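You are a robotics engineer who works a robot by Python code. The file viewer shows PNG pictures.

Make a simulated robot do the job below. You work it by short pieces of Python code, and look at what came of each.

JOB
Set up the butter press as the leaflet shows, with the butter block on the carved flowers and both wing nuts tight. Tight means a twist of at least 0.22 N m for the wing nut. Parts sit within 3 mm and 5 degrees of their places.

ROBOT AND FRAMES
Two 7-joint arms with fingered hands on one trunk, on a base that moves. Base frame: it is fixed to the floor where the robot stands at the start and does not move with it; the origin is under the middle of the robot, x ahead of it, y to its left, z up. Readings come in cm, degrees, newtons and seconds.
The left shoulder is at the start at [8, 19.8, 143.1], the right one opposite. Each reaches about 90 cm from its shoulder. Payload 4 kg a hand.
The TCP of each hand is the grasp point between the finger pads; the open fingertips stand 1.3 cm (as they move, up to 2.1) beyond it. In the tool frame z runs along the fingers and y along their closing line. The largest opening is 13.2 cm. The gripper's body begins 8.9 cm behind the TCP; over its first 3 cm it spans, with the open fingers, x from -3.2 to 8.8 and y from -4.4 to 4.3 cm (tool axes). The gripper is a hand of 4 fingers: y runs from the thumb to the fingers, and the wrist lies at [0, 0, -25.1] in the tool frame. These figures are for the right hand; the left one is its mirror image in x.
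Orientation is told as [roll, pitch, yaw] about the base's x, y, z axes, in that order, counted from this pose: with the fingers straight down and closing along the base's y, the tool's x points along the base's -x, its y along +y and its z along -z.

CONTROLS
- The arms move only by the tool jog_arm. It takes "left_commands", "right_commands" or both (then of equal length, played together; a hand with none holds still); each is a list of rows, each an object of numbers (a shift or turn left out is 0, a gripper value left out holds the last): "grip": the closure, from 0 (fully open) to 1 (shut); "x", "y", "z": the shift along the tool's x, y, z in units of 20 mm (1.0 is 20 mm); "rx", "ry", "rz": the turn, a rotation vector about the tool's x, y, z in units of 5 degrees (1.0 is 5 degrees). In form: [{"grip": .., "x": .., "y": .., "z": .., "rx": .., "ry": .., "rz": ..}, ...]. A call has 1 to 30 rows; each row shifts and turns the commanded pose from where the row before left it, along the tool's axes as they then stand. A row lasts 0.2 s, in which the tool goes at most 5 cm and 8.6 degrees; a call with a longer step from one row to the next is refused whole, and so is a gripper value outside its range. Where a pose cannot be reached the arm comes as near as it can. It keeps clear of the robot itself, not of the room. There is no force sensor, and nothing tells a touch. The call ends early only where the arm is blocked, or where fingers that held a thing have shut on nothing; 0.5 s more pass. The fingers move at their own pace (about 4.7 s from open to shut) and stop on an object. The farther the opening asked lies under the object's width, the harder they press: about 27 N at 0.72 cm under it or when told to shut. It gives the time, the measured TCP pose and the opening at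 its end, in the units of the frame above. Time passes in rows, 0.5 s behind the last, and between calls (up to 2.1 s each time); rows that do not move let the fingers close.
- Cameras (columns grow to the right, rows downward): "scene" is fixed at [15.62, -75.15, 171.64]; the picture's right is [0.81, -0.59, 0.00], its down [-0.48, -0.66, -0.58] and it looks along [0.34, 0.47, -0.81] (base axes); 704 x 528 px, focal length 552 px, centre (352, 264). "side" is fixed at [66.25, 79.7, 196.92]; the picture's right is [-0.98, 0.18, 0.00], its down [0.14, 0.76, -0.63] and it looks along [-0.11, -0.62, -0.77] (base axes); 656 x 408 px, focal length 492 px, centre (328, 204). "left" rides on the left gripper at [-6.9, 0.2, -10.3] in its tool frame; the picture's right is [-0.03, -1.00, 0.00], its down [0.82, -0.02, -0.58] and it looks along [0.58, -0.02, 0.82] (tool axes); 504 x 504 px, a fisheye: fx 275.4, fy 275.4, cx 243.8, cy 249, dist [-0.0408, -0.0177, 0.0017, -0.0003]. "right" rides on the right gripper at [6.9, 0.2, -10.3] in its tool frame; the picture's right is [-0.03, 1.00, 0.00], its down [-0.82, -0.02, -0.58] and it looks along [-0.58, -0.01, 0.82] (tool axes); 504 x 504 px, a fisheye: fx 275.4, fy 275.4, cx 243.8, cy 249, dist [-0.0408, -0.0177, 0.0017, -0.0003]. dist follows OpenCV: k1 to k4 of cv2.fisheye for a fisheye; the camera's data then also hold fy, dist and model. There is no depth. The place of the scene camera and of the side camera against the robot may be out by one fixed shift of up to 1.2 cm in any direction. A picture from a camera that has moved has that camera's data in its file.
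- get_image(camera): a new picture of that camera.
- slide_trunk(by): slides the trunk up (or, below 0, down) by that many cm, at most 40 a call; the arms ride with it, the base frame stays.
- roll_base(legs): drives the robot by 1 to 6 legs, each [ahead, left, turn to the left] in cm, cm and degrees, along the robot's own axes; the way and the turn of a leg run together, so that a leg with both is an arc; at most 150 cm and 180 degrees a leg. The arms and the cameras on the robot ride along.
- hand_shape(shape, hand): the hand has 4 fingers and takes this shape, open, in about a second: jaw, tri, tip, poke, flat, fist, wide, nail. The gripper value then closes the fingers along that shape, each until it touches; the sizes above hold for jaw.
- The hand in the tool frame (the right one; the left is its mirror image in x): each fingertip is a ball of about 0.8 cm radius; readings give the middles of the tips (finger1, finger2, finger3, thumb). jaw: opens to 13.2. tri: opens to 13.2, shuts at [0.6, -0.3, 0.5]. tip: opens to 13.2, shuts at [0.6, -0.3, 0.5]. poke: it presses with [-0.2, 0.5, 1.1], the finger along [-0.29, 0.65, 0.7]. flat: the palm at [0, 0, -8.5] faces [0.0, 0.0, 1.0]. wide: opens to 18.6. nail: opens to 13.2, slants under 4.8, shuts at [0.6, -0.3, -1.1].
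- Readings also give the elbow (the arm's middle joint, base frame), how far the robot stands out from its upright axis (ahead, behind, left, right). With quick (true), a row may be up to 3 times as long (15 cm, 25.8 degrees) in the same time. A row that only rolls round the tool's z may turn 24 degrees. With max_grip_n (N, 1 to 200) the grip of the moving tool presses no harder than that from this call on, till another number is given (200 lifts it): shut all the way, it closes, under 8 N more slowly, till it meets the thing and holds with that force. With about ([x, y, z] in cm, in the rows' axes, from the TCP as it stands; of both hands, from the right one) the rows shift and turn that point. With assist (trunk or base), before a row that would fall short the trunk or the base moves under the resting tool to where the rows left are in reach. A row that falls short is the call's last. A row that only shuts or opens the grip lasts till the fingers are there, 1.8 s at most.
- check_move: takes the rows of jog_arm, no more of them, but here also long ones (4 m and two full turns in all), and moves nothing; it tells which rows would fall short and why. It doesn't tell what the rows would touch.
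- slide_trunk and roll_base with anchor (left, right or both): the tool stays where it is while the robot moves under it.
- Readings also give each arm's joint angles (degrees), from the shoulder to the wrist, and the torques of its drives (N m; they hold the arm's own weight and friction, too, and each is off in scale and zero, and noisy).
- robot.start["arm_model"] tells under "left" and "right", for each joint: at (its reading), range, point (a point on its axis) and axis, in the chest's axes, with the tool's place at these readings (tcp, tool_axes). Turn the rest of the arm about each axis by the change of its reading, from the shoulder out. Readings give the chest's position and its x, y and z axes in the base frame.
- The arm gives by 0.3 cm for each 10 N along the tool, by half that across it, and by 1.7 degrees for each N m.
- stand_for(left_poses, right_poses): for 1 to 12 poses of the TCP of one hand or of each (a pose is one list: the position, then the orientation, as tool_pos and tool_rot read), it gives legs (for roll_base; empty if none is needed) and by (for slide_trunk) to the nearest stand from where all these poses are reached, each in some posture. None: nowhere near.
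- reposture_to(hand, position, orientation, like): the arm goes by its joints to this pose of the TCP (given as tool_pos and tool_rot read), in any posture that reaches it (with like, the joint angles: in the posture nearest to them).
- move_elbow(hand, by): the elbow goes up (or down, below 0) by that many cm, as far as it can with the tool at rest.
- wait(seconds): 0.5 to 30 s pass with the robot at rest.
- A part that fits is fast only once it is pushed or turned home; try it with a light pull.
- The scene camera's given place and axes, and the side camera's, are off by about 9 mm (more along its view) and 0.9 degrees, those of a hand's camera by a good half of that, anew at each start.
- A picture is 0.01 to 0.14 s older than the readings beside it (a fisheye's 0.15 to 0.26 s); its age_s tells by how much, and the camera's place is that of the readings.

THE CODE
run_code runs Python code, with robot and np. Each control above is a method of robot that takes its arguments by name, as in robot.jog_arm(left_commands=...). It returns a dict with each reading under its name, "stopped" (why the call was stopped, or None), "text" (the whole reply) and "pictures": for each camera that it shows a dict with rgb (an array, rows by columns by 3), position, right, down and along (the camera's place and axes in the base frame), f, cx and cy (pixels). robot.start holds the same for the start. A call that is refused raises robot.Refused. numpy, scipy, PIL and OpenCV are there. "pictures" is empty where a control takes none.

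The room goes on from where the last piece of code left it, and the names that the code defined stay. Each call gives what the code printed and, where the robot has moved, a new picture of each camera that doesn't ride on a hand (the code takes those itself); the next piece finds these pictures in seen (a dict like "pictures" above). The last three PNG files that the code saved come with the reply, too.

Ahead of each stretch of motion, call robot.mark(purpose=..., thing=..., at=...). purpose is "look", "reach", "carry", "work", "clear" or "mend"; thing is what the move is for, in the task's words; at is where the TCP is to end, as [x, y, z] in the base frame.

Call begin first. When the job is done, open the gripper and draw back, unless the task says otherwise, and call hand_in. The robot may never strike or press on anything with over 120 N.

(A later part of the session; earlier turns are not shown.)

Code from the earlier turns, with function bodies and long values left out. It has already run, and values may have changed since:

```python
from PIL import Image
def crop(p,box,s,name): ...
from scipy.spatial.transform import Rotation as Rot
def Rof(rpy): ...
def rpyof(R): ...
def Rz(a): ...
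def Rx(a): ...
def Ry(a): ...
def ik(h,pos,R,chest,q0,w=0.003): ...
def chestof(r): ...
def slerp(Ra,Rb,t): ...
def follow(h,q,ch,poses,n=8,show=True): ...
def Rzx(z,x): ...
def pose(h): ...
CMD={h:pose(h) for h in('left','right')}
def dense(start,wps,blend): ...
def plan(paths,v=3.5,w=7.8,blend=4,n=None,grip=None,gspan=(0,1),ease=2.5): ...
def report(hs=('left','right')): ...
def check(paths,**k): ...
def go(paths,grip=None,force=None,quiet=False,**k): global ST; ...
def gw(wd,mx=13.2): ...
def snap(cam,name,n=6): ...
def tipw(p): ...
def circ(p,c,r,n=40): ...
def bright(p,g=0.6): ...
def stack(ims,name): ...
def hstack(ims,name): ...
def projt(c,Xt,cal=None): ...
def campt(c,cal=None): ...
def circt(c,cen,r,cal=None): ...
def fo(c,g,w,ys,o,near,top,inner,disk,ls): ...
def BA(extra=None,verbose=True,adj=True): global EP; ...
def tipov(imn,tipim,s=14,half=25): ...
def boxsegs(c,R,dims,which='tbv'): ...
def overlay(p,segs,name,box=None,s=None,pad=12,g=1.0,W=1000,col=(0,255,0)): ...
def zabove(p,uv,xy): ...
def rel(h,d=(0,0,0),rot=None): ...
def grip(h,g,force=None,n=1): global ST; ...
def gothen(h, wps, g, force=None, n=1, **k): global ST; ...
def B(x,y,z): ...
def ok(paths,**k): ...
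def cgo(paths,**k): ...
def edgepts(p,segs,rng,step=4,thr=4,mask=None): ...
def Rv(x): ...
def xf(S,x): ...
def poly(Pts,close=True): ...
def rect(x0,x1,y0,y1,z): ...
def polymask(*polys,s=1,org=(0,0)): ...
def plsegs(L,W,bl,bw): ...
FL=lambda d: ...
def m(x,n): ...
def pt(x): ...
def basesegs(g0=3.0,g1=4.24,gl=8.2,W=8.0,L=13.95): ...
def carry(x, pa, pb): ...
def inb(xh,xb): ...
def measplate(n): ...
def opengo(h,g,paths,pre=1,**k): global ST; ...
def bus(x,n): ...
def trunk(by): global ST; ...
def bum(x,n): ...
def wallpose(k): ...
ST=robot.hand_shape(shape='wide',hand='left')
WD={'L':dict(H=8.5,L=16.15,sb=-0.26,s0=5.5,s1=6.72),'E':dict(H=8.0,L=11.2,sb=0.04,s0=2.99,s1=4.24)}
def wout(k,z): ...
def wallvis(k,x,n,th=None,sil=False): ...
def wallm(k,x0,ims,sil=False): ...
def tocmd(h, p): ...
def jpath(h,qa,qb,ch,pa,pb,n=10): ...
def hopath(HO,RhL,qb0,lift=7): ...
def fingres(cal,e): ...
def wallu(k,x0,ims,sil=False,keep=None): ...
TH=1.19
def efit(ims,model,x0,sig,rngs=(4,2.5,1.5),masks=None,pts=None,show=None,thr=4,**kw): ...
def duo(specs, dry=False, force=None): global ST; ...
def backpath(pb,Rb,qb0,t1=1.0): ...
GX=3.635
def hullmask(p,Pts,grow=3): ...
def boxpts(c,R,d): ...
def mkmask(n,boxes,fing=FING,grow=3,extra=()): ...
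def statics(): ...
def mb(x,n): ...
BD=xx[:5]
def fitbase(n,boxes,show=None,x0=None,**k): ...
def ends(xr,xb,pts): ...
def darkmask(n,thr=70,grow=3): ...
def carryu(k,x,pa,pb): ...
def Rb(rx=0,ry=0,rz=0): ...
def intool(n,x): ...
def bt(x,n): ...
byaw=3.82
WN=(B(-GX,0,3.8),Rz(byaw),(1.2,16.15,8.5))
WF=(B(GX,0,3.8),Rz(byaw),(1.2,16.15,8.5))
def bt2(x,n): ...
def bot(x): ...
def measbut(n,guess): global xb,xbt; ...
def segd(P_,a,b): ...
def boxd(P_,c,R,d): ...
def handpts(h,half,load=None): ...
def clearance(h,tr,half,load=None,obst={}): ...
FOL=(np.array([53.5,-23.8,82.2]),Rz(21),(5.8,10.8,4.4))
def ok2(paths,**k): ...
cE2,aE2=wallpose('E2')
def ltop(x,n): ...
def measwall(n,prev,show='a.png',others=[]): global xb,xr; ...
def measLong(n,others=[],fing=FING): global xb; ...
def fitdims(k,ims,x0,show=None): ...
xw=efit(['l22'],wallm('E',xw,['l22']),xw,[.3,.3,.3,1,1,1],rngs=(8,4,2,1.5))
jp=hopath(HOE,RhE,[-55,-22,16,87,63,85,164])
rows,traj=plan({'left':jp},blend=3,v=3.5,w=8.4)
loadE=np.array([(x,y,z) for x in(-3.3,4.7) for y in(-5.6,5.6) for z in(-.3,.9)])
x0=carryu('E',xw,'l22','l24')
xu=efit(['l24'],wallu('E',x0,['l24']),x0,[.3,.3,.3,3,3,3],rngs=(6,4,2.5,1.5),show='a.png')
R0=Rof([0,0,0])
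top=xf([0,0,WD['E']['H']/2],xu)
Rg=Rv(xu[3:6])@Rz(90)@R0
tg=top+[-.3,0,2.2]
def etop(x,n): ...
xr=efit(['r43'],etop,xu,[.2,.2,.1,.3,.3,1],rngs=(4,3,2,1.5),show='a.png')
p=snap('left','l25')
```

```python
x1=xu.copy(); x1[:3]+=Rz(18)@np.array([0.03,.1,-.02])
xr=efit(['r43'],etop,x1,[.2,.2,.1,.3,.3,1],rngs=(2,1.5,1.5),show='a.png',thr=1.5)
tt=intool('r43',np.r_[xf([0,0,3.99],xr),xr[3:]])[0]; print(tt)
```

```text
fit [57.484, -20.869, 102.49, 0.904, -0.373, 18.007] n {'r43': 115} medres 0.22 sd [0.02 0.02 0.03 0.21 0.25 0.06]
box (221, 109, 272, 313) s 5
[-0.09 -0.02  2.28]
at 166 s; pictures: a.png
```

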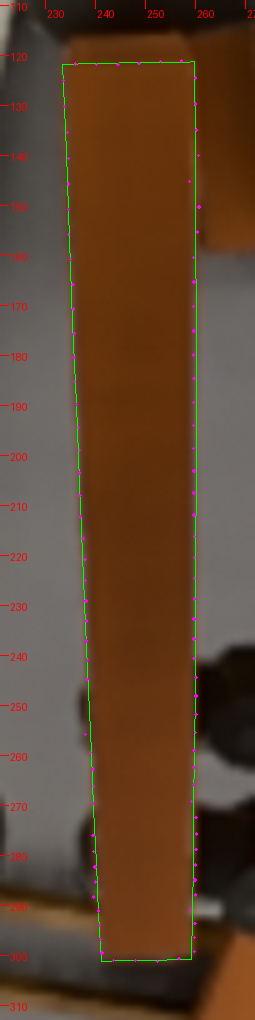

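```python
d=CMD['right'][1]@np.array([-.06,-.02,2.38])
gothen('right',[rel('right',d)],1.0,force=22,v=1.2)
report(['left'])
p=snap('right','r44'); xr=efit(['r44'],etop,xr,[.2,.2,.1,.3,.3,1],rngs=(2.5,1.5,1.5),show='a.png',thr=1.5,box=(150,60,350,380))
print(intool('r44',np.r_[xf([0,0,3.99],xr),xr[3:]]))
p=snap('left','l26'); xu2=efit(['l26'],wallu('E',xu,['l26']),xu,[.3,.3,.3,3,3,3],rngs=(4,2.5,1.5)); Image.fromarray(p['rgb']).resize((1008,1008),Image.LANCZOS).save('b.png')
```

```text
right pos [ 57.41 -21.07 106.51] rot [-0.2, -0.9, 108.2] err [ 0.21 -0.06  0.02] [-0.08  0.14  0.05] w 0.68
   q [-34.0, 1.4, 70.3, 38.9, 125.1, 142.3, -39.5] tq [-0.18, 12.73, 13.5, 5.2, 0.28, 0.34, 0.15] elb [32.82, -38.61, 124.34]
t 168.9 chest [10.2, -28.17, 142.95] stopped None
   tips [[1.8, 1.24, 0.48], [-1.86, 1.26, 0.41], [-1.77, -0.99, 0.5], [1.87, -1.05, 0.44]]
left pos [ 57.1  -21.01 102.11] rot [-127.5, 89.8, 70.8] err [ 0.1  -0.01  0.11] [ 0.19 -0.07  0.3 ] w 10.73
   q [-53.7, -20.6, 14.0, 88.0, 62.1, 85.5, 164.1] tq [0.13, 3.91, 7.43, 7.54, -1.16, -0.3, -0.08] elb [15.4, -4.9, 110.14]
t 168.9 chest [10.2, -28.17, 142.95] stopped None
fit [57.366, -20.892, 102.619, 0.945, -0.424, 18.076] n {'r44': 120} medres 0.22 sd [0.02 0.02 0.03 0.19 0.25 0.06]
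box (150, 60, 350, 380) s 3
(array([-0.09,  0.08, -0.14]), array([[ 0., -1.,  0.],
       [-1., -0.,  0.],
       [-0., -0., -1.]]))
fit [57.445, -20.97, 102.624, 1.085, -0.698, 18.015] n {'l26': 361} medres 0.23 sd [0.   0.   0.   0.04 0.06 0.07]
at 169 s; pictures: scene, side, a.png, b.png
```

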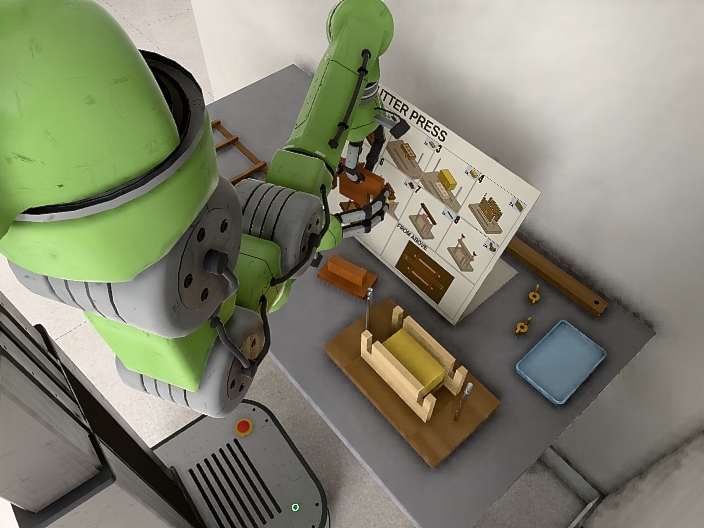

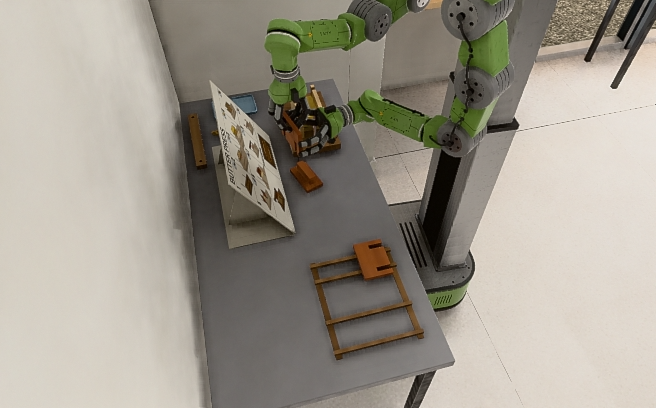

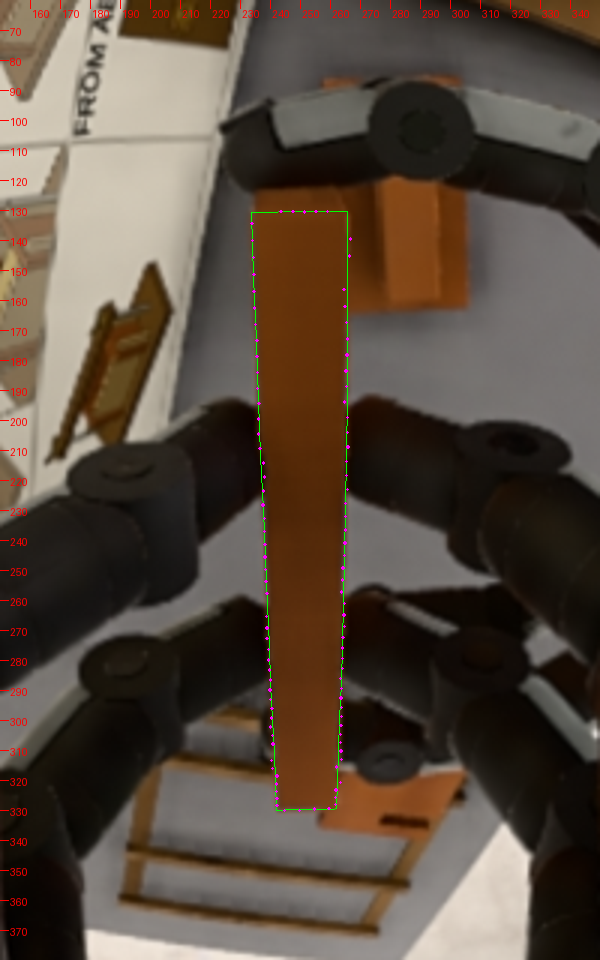

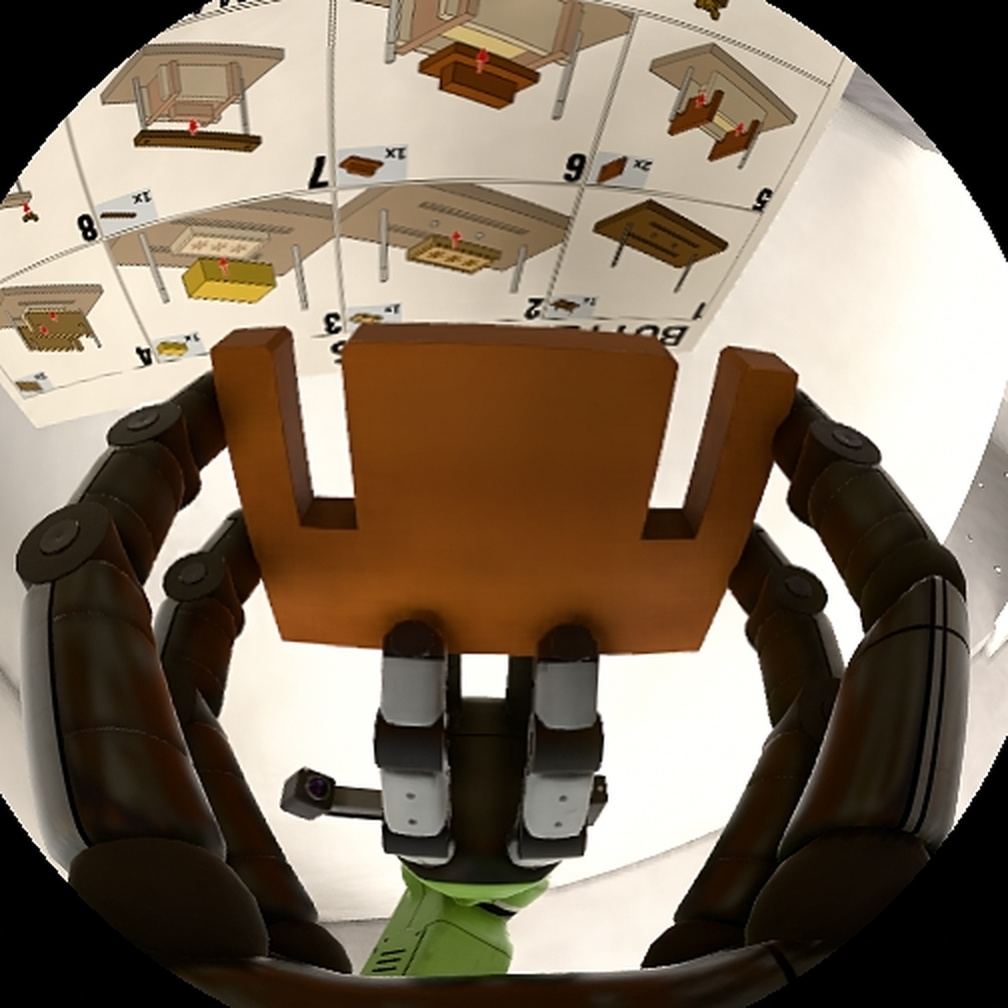

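```python
robot.mark(purpose='clear',thing='end wall',at=[57,-21,102])
grip('left',gw(14.2,18.6))
report(['right'])
p=snap('left','l27'); xu3=efit(['l27'],wallu('E',xu,['l27']),xu,[.3,.3,.3,3,3,3],rngs=(5,4,2.5,1.5),show='b.png')
p=snap('right','r45'); xr=efit(['r45'],etop,np.r_[xr[:3],xu3[3:]],[.2,.2,.1,.3,.05,1],rngs=(3,2,1.5,1.5),show='a.png',thr=1.5,box=(150,60,350,380))
tW,RW=intool('r45',xr); print(tW,RW.round(4),ST['right_fingertips'])
Rt=pose('right')[1]; print('wall in tool by left cam',(Rt.T@Rv(xu3[3:6])).round(4), Rt.T@(xu3[:3]-pose('right')[0]))
```

```text
left pos [ 57.11 -21.01 102.1 ] rot [-128.7, 89.7, 69.5] err [ 0.11 -0.01  0.1 ] [ 0.28 -0.11  0.2 ] w 14.04
   q [-53.7, -20.5, 14.0, 87.9, 62.2, 85.6, 164.1] tq [0.4, 4.16, 7.27, 6.95, -1.11, -0.13, -0.16] elb [15.4, -4.9, 110.14]
t 170.7 chest [10.2, -28.17, 142.95] stopped None
   tips [[-1.77, 7.94, 0.19], [1.73, 7.93, 0.19], [1.81, -7.91, 0.24], [-1.73, -7.91, 0.16]]
right pos [ 57.4  -21.05 106.51] rot [-0.2, -1.0, 108.2] err [ 0.2  -0.04  0.02] [0.01 0.18 0.05] w 0.69
   q [-34.0, 1.4, 70.3, 39.0, 125.2, 142.3, -39.4] tq [0.38, 12.48, 13.24, 5.55, 0.02, 0.07, 0.15] elb [32.82, -38.61, 124.34]
t 170.7 chest [10.2, -28.17, 142.95] stopped None
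fit [57.42, -20.923, 102.633, 1.505, -0.826, 17.719] n {'l27': 369} medres 0.2 sd [0.   0.   0.   0.04 0.06 0.07]
box (94, 149, 412, 340) s 3
fit [57.261, -20.931, 102.602, 1.392, -0.827, 17.667] n {'r45': 133} medres 0.16 sd [0.01 0.02 0.02 0.19 0.04 0.05]
box (150, 60, 350, 380) s 3
[-0.13  0.04  3.83] [[ 0.01 -1.    0.01]
 [-1.   -0.01  0.01]
 [-0.01 -0.01 -1.  ]] [[1.8, 1.24, 0.48], [-1.75, 1.11, 0.51], [-1.77, -0.99, 0.5], [1.87, -1.05, 0.44]]
wall in tool by left cam [[ 0.01 -1.    0.01]
 [-1.   -0.01  0.01]
 [-0.01 -0.01 -1.  ]] [-0.05 -0.04  3.88]
at 171 s; pictures: scene, side, b.png, a.png
```

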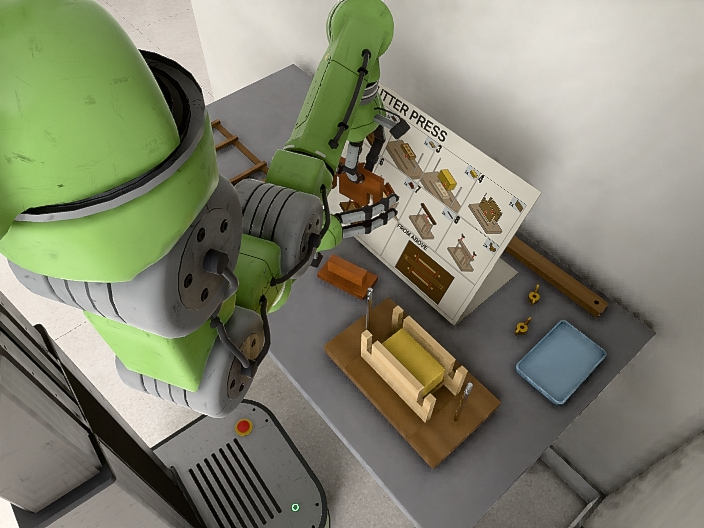

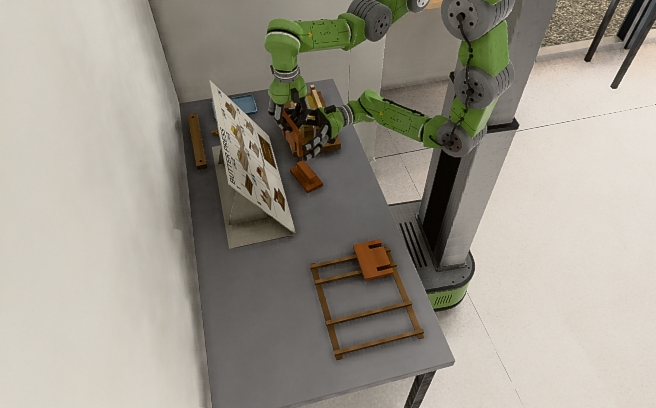

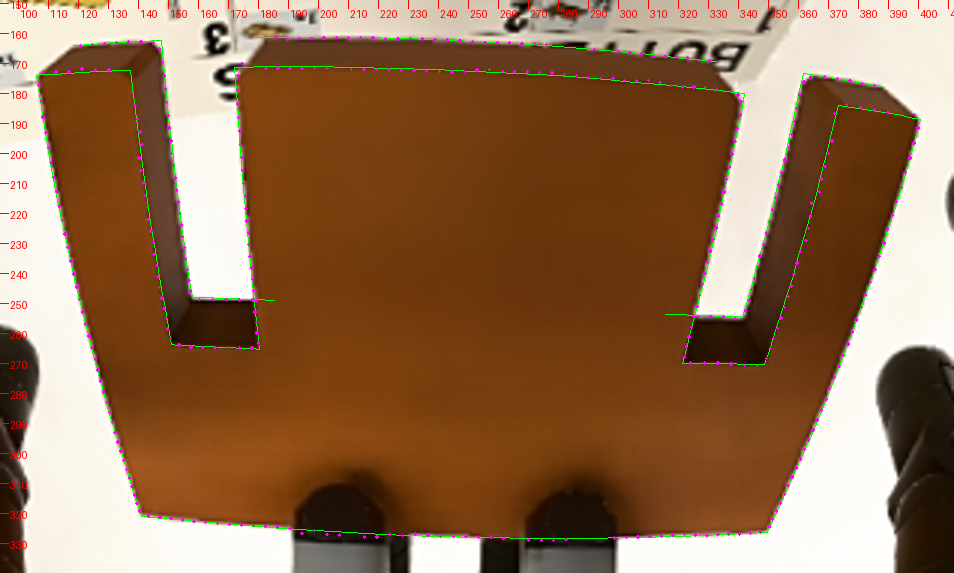

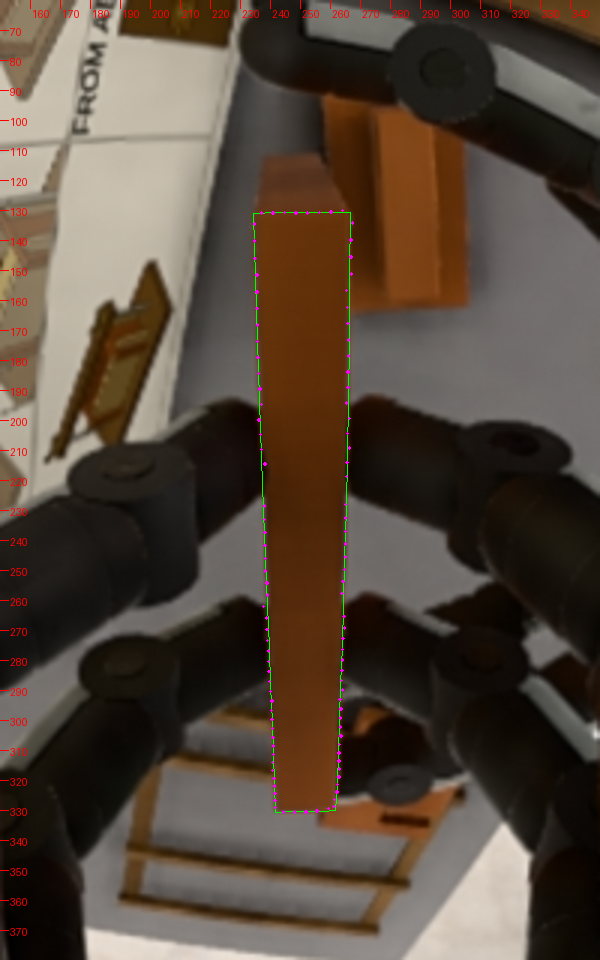

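```python
def etop(x,n):
    t=TH/2; d=WD['E']; h=d['H']/2; l=d['L']/2; S=[]
    for sx in(-t,t): S+=[((sx,-l,h),(sx,l,h))]+[((sx,-l,h),(sx,-l,-h))]*2
    S+=[((-t,-l,h),(t,-l,h)),((-t,l,h),(t,l,h)),((-t,-l,-h),(t,-l,-h))]*3
    return xf(S,x)
xr=efit(['r45'],etop,xr,[.2,.2,.1,.5,.3,1],rngs=(3,2,1.5,1.5),show='a.png',thr=1.5,box=(210,90,290,170))
tW,RW=intool('r45',xr); print(tW,np.degrees(Rot.from_matrix(RW@(Rz(90)@R0)).as_rotvec()))
def toolfor(c,Rw,tW,RW):
    R=Rw@RW.T; return (c-R@tW,R)
RwE=Rz(byaw-90)
hov=toolfor(B(-.15,-6.09,8.05+.9+3.99),RwE,tW,RW); print(hov[0],rpyof(hov[1]))
nrm=Rz(18)@np.array([1,0,0.])
wr=[rel('right',nrm*4),(np.array([61,-29,106.8]),Rz(88)@R0),(np.array([56,-44,106.8]),Rz(40)@R0),(hov[0]+[0,0,4],hov[1]),hov]
RE2=Rz(180+aE2)@R0; pE2=np.r_[cE2[:2]-(Rz(aE2)@[.6,0,0])[:2],86.0]; print(pE2)
wl=backpath(pE2+[0,0,4],RE2,[30,-11,39,71,138,122,22],1.0)+[(pE2,RE2)]
for p_,R_ in wl: print(p_.round(1),R_[:,2].round(2),R_[:,0].round(2))
spec={'right':(wr,0,dict(blend=3,v=3)),'left':(wl,6,dict(blend=3,v=3.5,w=8.4))}
tr=duo(spec,dry=True)
loadR=np.array([(x,y,z) for x in np.linspace(-5.7,5.7,7) for y in(-.6,.6) for z in(0,4,7.9)])
clearance('right',tr['right'],1.5,loadR,{'WN':WN,'WF':WF}); clearance('left',tr['left'],8.5,None,{'fol':FOL})
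for a,b in zip(tr['right'][:14],tr['left']):
    A=a[0]+handpts('right',1.5,loadR)@a[1].T; Bq=b[0]+handpts('left',7.9)@b[1].T; print(np.linalg.norm(A[:,None]-Bq[None],axis=2).min().round(1),end=' ')
follow('right',np.array(ST['right_joint angles']),chestof(ST),wr);
```

```text
fit [57.257, -20.909, 102.581, 1.597, -0.88, 17.652] n {'r45': 158} medres 0.18 sd [0.01 0.01 0.01 0.07 0.1  0.05]
box (210, 90, 290, 170) s 13
[-0.16  0.04  3.86] [ 0.68 -0.63  0.42]
[ 49.33 -54.12  99.54] [0.69 0.63 4.24]
[40.05 10.35 86.  ]
[-54. -20.  14.  88.  62.  86. 164.] [ 40. -32.  45.  88. 136. 125.  10.] 0.0
[ 56.2 -13.4 101.9] [ 0.84  0.52 -0.13] [ 0.2  -0.08  0.98]
[ 54.9  -6.6 101.5] [ 0.69  0.67 -0.27] [ 0.42 -0.07  0.9 ]
[ 53.5  -0.9 100.9] [ 0.51  0.76 -0.41] [ 0.63 -0.    0.78]
[ 51.9   3.5 100.1] [ 0.32  0.77 -0.55] [0.79 0.1  0.61]
[50.1  6.6 99. ] [ 0.15  0.72 -0.67] [0.89 0.2  0.42]
[48.3  8.5 97.7] [ 0.01  0.62 -0.78] [0.94 0.27 0.23]
[46.3  9.5 96.1] [-0.07  0.48 -0.88] [0.96 0.28 0.07]
[44.3 10.  94.3] [-0.1   0.31 -0.94] [ 0.97  0.24 -0.03]
[42.2 10.1 92.3] [-0.08  0.15 -0.99] [ 0.99  0.16 -0.05]
[40.1 10.3 90. ] [ 0.  0. -1.] [1.   0.07 0.  ]
[40.1 10.3 86. ] [ 0.  0. -1.] [1.   0.07 0.  ]
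{'right': 19, 'left': 26}
{'rodL': 8.1, 'rodR': 3.9, 'leaf': 8.2, 'zmin': 91.6, 'WN': 0.9, 'WF': 0.8}
{'rodL': 7.8, 'rodR': 29.4, 'leaf': 8.5, 'zmin': 84.7, 'fol': 8.5}
2.2 2.3 1.2 0.8 0.6 0.8 0.3 4.7 9.2 15.1 19.1 22.7 25.9 29.9 right [ 61.01 -19.77 106.49] [ -0.  -1. 108.] q [-33.  13.  61.  34. 129. 138. -38.] err 0.0 0.0 elbow [ 36. -36. 125.]
right [ 61.  -29.  106.8] [ 0.  0. 88.] q [-23.   0.  71.  40. 122. 145. -32.] err 0.0 0.0 elbow [ 34. -41. 124.]
right [ 56.  -44.  106.8] [ 0.  0. 40.] q [ -6. -24.  82.  58. 113. 157. -12.] err 0.0 0.0 elbow [ 27. -47. 122.]
right [ 49.33 -54.12 103.54] [1. 1. 4.] q [ 12. -37.  75.  77. 112. 158.   5.] err 0.0 0.0 elbow [ 21. -48. 119.]
right [ 49.33 -54.12  99.54] [1. 1. 4.] q [ 12. -32.  63.  82. 119. 150.  12.] err 0.0 0.0 elbow [ 21. -48. 116.]
at 171 s; pictures: scene, side, a.png
```

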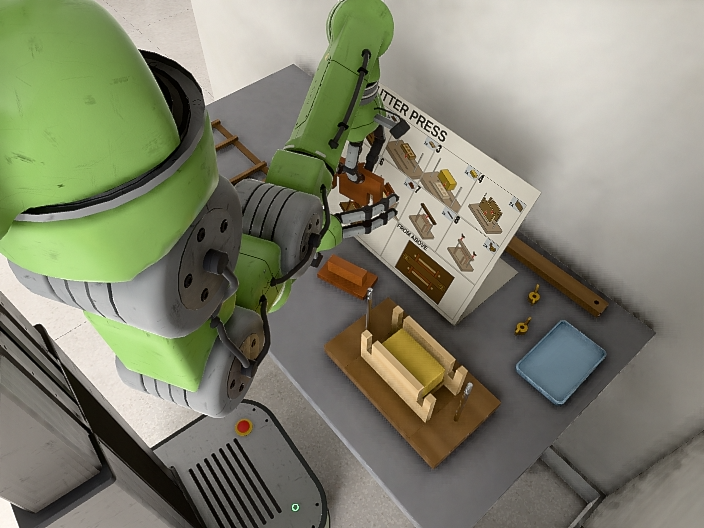

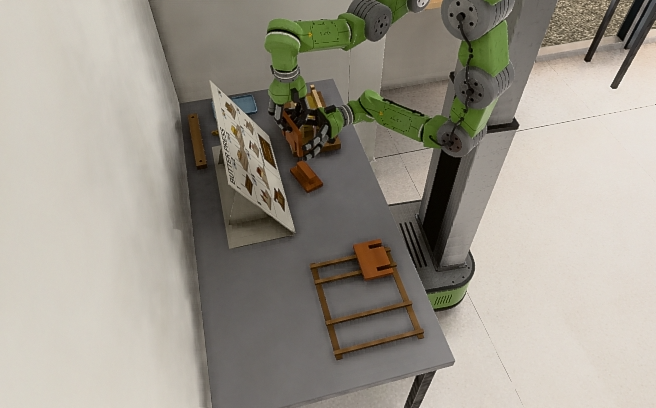

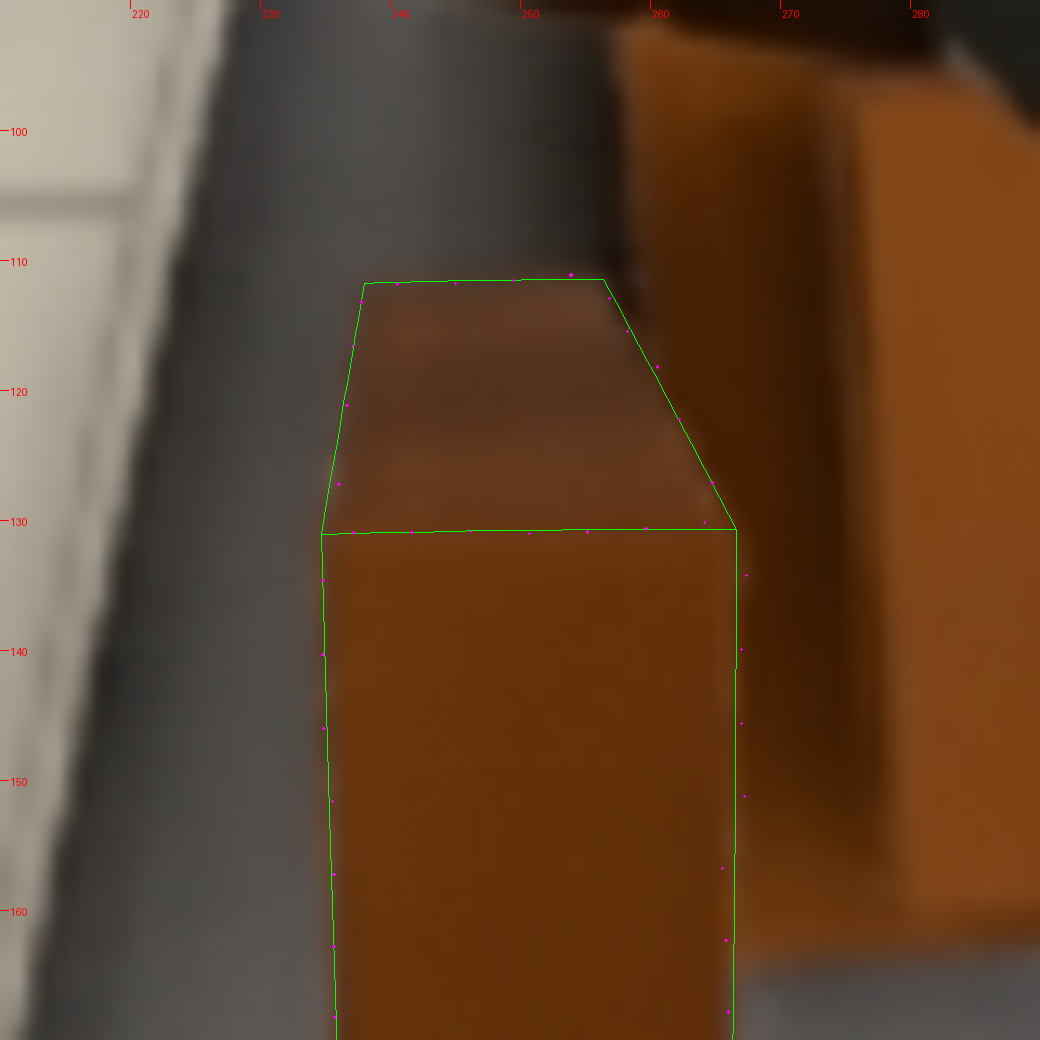

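```python
wr=[rel('right',nrm*4.5),(np.array([63,-28,106.6]),Rz(104)@R0),(np.array([57.5,-44,106.3]),Rz(50)@R0),(hov[0]+[0,0.5,4.5],hov[1]),hov]
spec={'right':(wr,0,dict(blend=2.5,v=3)),'left':(wl,5,dict(blend=3,v=3.5,w=8.4))}
tr=duo(spec,dry=True)
clearance('right',tr['right'],1.5,loadR,{'WN':WN,'WF':WF})
for a,b in zip(tr['right'][:14],tr['left']):
    cw=a[0]+a[1]@tW; tips=b[0]+np.array(ST['left_fingertips'])@b[1].T
    print((boxd(tips,cw,a[1]@RW,(1.2,11.2,8)).min()-.8).round(1),end=' ')
for a in tr['right'][-14:-4]:
    cw=a[0]+a[1]@tW; print(a[0].round(1),(boxd(np.linspace(B(0,-11,0),B(0,-11,13.7),30),cw,a[1]@RW,(1.2,11.2,8)).min()-.4).round(1))
```

```text
{'right': 21, 'left': 25}
{'rodL': 9.9, 'rodR': 3.9, 'leaf': 7.0, 'zmin': 91.6, 'WN': 0.9, 'WF': 0.8}
1.3 1.9 2.7 2.3 1.9 0.9 0.3 5.8 11.8 18.0 24.1 30.0 35.3 40.0 [ 57.8 -43.  106.3] 12.1
[ 56.7 -44.9 106.1] 10.1
[ 55.4 -46.5 105.7] 8.5
[ 54.1 -48.  105.4] 7.3
[ 52.7 -49.6 105. ] 6.6
[ 51.4 -51.2 104.6] 6.1
[ 50.1 -52.8 104.2] 5.2
[ 49.3 -53.9 101.8] 4.2
[ 49.3 -54.1 100.1] 4.0
[ 49.3 -54.1  99.5] 3.9
at 171 s; pictures: scene, side
```

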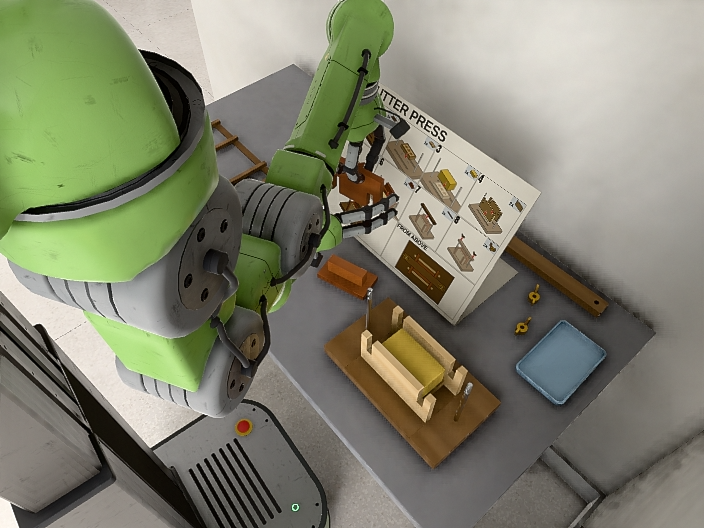

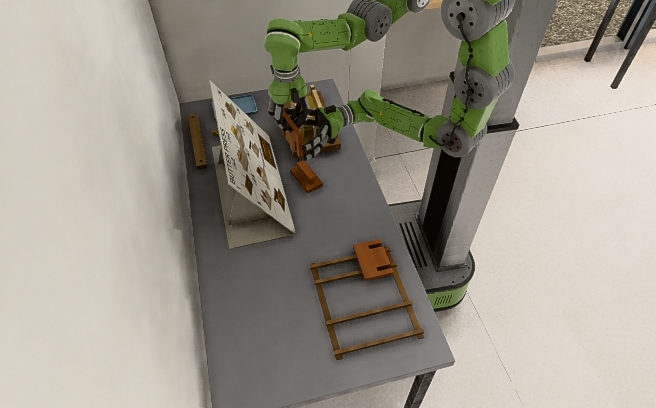

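```python
def leftback(pb,Rb_,qb0,tail=[]):
    w=backpath(pb,Rb_,qb0,1.0); out=[rel('left',-nrm*4.5)]
    for i,(p_,R_) in enumerate(w): out.append((p_-nrm*4.5*(1-(i+1)/len(w)),R_))
    return out+tail
wl=leftback(pE2+[0,0,4],RE2,[30,-11,39,71,138,122,22],[(pE2,RE2)])
wr=[(np.array([60.3,-28,106.6]),Rz(104)@R0),(np.array([56.5,-44,106.3]),Rz(50)@R0),(hov[0]+[0,0.5,4.5],hov[1]),hov]
spec={'right':(wr,3,dict(blend=3,v=3)),'left':(wl,0,dict(blend=2,v=3.5,w=8.4))}
tr=duo(spec,dry=True)
clearance('right',tr['right'],1.5,loadR,{'WN':WN,'WF':WF}); clearance('left',tr['left'],8.5,None,{'fol':FOL})
for a,b in zip(tr['right'][:14],tr['left']):
    cw=a[0]+a[1]@tW; tips=b[0]+np.array(ST['left_fingertips'])@b[1].T
    print((boxd(tips,cw,a[1]@RW,(1.2,11.2,8)).min()-.8).round(1),end=' ')
follow('left',np.array(ST['left_joint angles']),chestof(ST),wl,n=3);
```

```text
[-54. -20.  14.  88.  62.  86. 164.] [ 40. -32.  45.  88. 136. 125.  10.] 0.0
{'right': 22, 'left': 21}
{'rodL': 8.5, 'rodR': 3.9, 'leaf': 9.7, 'zmin': 91.6, 'WN': 0.9, 'WF': 0.8}
{'rodL': 7.8, 'rodR': 28.1, 'leaf': 10.9, 'zmin': 84.7, 'fol': 8.6}
1.3 2.2 1.7 0.0 -0.8 3.9 10.6 16.4 21.8 27.0 31.7 36.2 40.1 43.3 left [ 52.72 -22.39 102.  ] [162.  90.   0.] q [-64. -22.  14.  89.  59.  98. 159.] err 0.0 0.0 elbow [ 16.  -4. 110.]
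left [ 52.3  -14.68 101.88] [-52.  78. 159.] q [-56. -27.  18.  95.  64. 105. 140.] err 0.0 0.0 elbow [ 14.  -3. 111.]
left [ 51.48  -7.71 101.52] [-51.  65. 170.] q [-45. -31.  22.  99.  71. 109. 123.] err 0.0 0.0 elbow [ 13.  -3. 111.]
left [ 50.46  -1.86 100.92] [-49.  51. 180.] q [-33. -33.  27. 102.  78. 111. 106.] err 0.0 0.0 elbow [ 12.  -4. 112.]
left [ 49.28   2.69 100.08] [ -46.   37. -172.] q [-20. -33.  31. 102.  85. 115.  89.] err 0.0 0.0 elbow [ 12.  -6. 112.]
left [47.98  5.92 99.  ] [ -42.   25. -167.] q [ -9. -31.  36. 100.  91. 120.  71.] err 0.0 0.0 elbow [ 14.  -8. 112.]
left [46.57  7.98 97.68] [ -36.   13. -164.] q [  1. -30.  40.  96.  96. 126.  55.] err 0.0 0.0 elbow [ 16.  -8. 112.]
left [45.06  9.12 96.12] [ -29.    4. -164.] q [ 10. -30.  43.  93. 103. 130.  41.] err 0.0 0.0 elbow [ 17.  -8. 113.]
left [43.47  9.67 94.32] [ -19.   -2. -166.] q [ 20. -30.  45.  91. 111. 132.  30.] err 0.0 0.0 elbow [ 18.  -8. 113.]
left [41.8   9.98 92.28] [  -9.   -3. -171.] q [ 29. -30.  44.  91. 122. 131.  20.] err 0.0 0.0 elbow [ 17.  -9. 113.]
left [40.05 10.35 90.  ] [   0.    0. -176.] q [ 40. -30.  41.  90. 135. 127.   9.] err 0.0 0.0 elbow [ 17.  -9. 113.]
left [40.05 10.35 86.  ] [   0.    0. -176.] q [ 40. -27.  35.  87. 141. 117.  14.] err 0.0 0.0 elbow [ 17.  -9. 112.]
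at 171 s; pictures: scene, side
```

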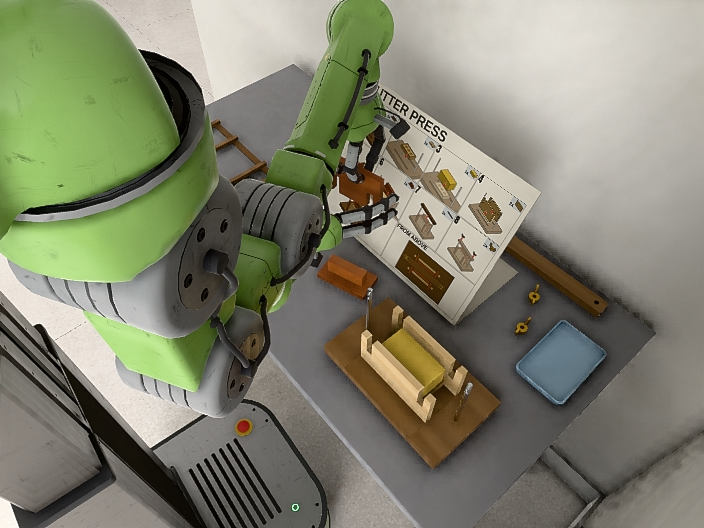

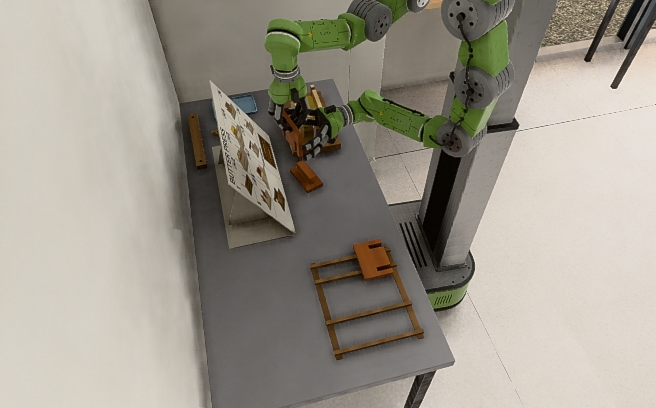

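```python
def leftback(pb,Rb_,qb0,tail=[]):
    w=backpath(pb,Rb_,qb0,1.0); a=rel('left',-nrm*5); out=[a]
    for i,(p_,R_) in enumerate(w):
        t=(i+1)/len(w); p_=p_.copy(); p_[0]=pb[0]+(a[0][0]-pb[0])*(1-t)**2.4
        out.append((p_,slerp(a[1],R_,.4) if i==0 else R_))
    return out+tail
wl=leftback(pE2+[0,0,4],RE2,[30,-11,39,71,138,122,22],[(pE2,RE2)])
wr=[(np.array([60.8,-28,106.6]),Rz(105)@R0),(np.array([56.5,-44,106.3]),Rz(50)@R0),(hov[0]+[0,0.5,4.5],hov[1]),hov]
spec={'right':(wr,3,dict(blend=3,v=3)),'left':(wl,0,dict(blend=2,v=3.5,w=8.4))}
def wallgap(tr):
    for a,b in zip(tr['right'][:14],tr['left']):
        cw=a[0]+a[1]@tW; tips=b[0]+np.array(ST['left_fingertips'])@b[1].T
        print((boxd(tips,cw,a[1]@RW,(1.2,11.2,8)).min()-.8).round(1),end=' ')
    print()
follow('left',np.array(ST['left_joint angles']),chestof(ST),wl,n=3);
tr=duo(spec,dry=True)
clearance('right',tr['right'],1.5,loadR,{'WN':WN,'WF':WF}); clearance('left',tr['left'],8.5,None,{'fol':FOL}); wallgap(tr)
```

```text
[-54. -20.  14.  88.  62.  86. 164.] [ 40. -32.  45.  88. 136. 125.  10.] 0.0
left [ 52.24 -22.55 102.  ] [162.  90.   0.] q [-65. -22.  14.  89.  58. 100. 158.] err 0.0 0.0 elbow [ 16.  -4. 110.]
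left [ 49.52 -13.42 101.88] [-48.  85. 155.] q [-61. -35.  15. 100.  61. 100. 155.] err 0.0 0.0 elbow [ 12.   2. 112.]
left [ 47.19  -6.6  101.52] [-51.  65. 170.] q [-52. -38.  23. 104.  66. 118. 123.] err 0.0 0.0 elbow [ 11.   0. 112.]
left [ 45.23  -0.89 100.92] [-49.  51. 180.] q [-39. -41.  26. 108.  74. 118. 108.] err 0.0 0.0 elbow [  9.  -1. 113.]
left [ 43.63   3.52 100.08] [ -46.   37. -172.] q [-24. -42.  30. 110.  84. 117.  92.] err 0.0 0.0 elbow [  7.  -4. 113.]
left [42.36  6.62 99.  ] [ -42.   25. -167.] q [ -9. -41.  34. 109.  92. 118.  74.] err 0.0 0.0 elbow [  8.  -7. 113.]
left [41.41  8.54 97.68] [ -36.   13. -164.] q [  3. -40.  39. 105.  99. 123.  57.] err 0.0 0.0 elbow [ 11.  -9. 113.]
left [40.73  9.54 96.12] [ -29.    4. -164.] q [ 13. -37.  43. 101. 105. 127.  41.] err 0.0 0.0 elbow [ 13.  -9. 113.]
left [40.31  9.95 94.32] [ -19.   -2. -166.] q [ 22. -35.  45.  96. 113. 130.  29.] err 0.0 0.0 elbow [ 15. -10. 113.]
left [40.1  10.12 92.28] [  -9.   -3. -171.] q [ 31. -33.  44.  93. 123. 130.  18.] err 0.0 0.0 elbow [ 16.  -9. 113.]
left [40.05 10.35 90.  ] [   0.    0. -176.] q [ 40. -30.  42.  90. 135. 127.   9.] err 0.0 0.0 elbow [ 17.  -9. 113.]
left [40.05 10.35 86.  ] [   0.    0. -176.] q [ 40. -27.  35.  87. 141. 117.  15.] err 0.0 0.0 elbow [ 17.  -9. 112.]
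{'right': 22, 'left': 23}
{'rodL': 8.7, 'rodR': 3.9, 'leaf': 9.3, 'zmin': 91.6, 'WN': 0.9, 'WF': 0.8}
{'rodL': 7.8, 'rodR': 28.1, 'leaf': 10.9, 'zmin': 84.7, 'fol': 8.6}
1.3 2.2 3.4 3.1 3.0 4.1 8.2 12.6 17.6 23.3 28.7 34.0 38.7 42.9
at 171 s; pictures: scene, side
```

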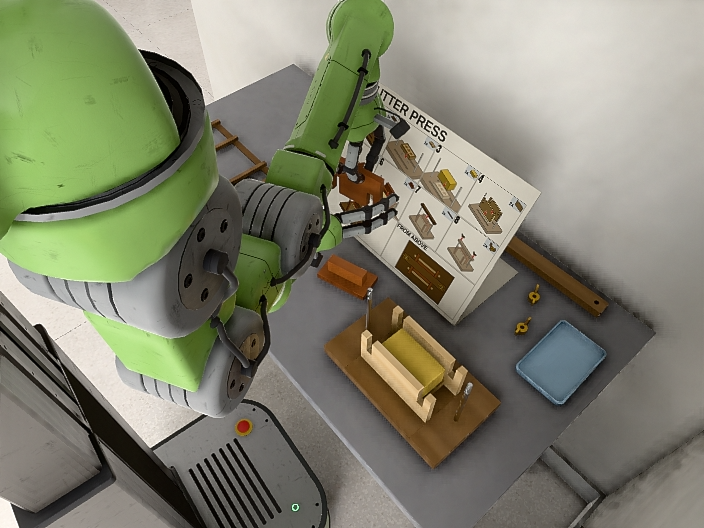

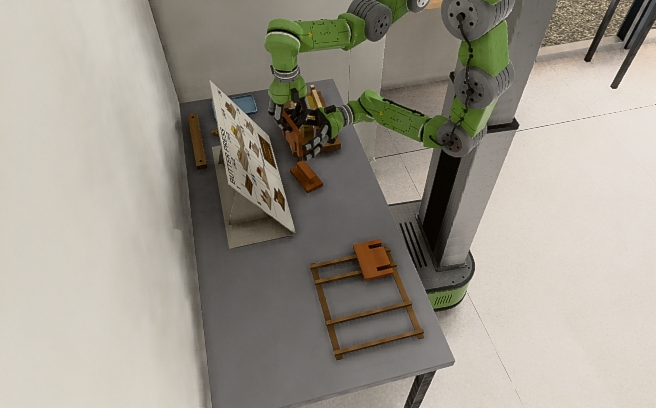

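```python
robot.mark(purpose='carry',thing='end wall',at=[49.5,-54.1,90.7])
duo(spec)
p=snap('right','r46')
xr=efit(['r46'],etop,carry(xr,'r45','r46'),[.2,.2,.1,1,1,1],rngs=(4,3,2,1.5),thr=1.5)
print(intool('r46',xr)[0],np.degrees(Rot.from_matrix(intool('r46',xr)[1]@(Rz(90)@R0)).as_rotvec()))
EB=lambda x:(x[:3],Rv(x[3:6]),(1.2,11.2,8))
xb=fitbase('r46',[WN,WF,EB(xr)])
print(ends(xr,xb,[(0,-3.635,-3.99),(0,3.635,-3.99),(0,-3.635,3.99),(0,3.635,3.99)]))
def ltops(xb,sx,x=(0,0,0,0)):
    d=WD['L']; t=TH/2; l=d['L']/2; ch=.15
    R=Rv(xb[3:])@Rv([0,x[2],x[3]]); c=xf([sx*GX+x[0],x[1],-.42],xb)+R@[0,0,d['H']]
    S=np.array(rect(-t,t,-l,-d['s1']-ch,0)+rect(-t,t,-d['s0']+ch,d['s0']-ch,0)+rect(-t,t,d['s1']+ch,l,0))
    return S@R.T+c
overlay(p,np.vstack([xf(basesegs(*BD),xb),etop(xr,0),ltops(xb,1),ltops(xb,-1)]),'a.png',box=(130,20,450,360),s=3.3)
crop(p,(130,20,450,360),3.3,'b.png');
```

```text
{'right': 22, 'left': 23}
right pos [ 49.47 -54.24  99.55] rot [1.0, 0.6, 4.0] err [ 0.14 -0.12  0.01] [ 0.32 -0.01 -0.25] w 0.69
   q [11.8, -36.7, 70.8, 76.0, 123.8, 143.9, 17.7] tq [0.28, 4.33, 11.94, 5.61, 0.1, 0.11, 0.2] elb [20.43, -48.53, 117.47]
left pos [40.1  10.55 86.1 ] rot [-0.4, -0.1, -175.7] err [0.05 0.2  0.1 ] [0.39 0.13 0.36] w 14.02
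   q [40.3, -27.8, 36.4, 86.8, 140.5, 117.0, 14.6] tq [0.55, 4.39, 8.85, 6.93, -0.17, 0.09, -0.17] elb [16.8, -9.72, 111.72]
t 176.2 chest [10.19, -28.31, 142.9] stopped None
fit [49.548, -54.136, 95.605, -0.013, 0.091, -86.424] n {'r46': 163} medres 0.16 sd [0.01 0.01 0.01 0.07 0.12 0.05]
[-0.16  0.02  3.85] [ 0.77 -0.64  0.42]
fit [49.183, -47.992, 82.775, 0.001, -0.012, 3.938] n {'r46': 105} medres 0.1 sd [0.01 0.01 0.03 0.1  0.09 0.05]
[[-3.69 -6.13  8.84]
 [ 3.58 -6.17  8.84]
 [-3.69 -6.14 16.82]
 [ 3.58 -6.18 16.82]]
box (130, 20, 450, 360) s 3.3
at 176 s; pictures: scene, side, a.png, b.png
```

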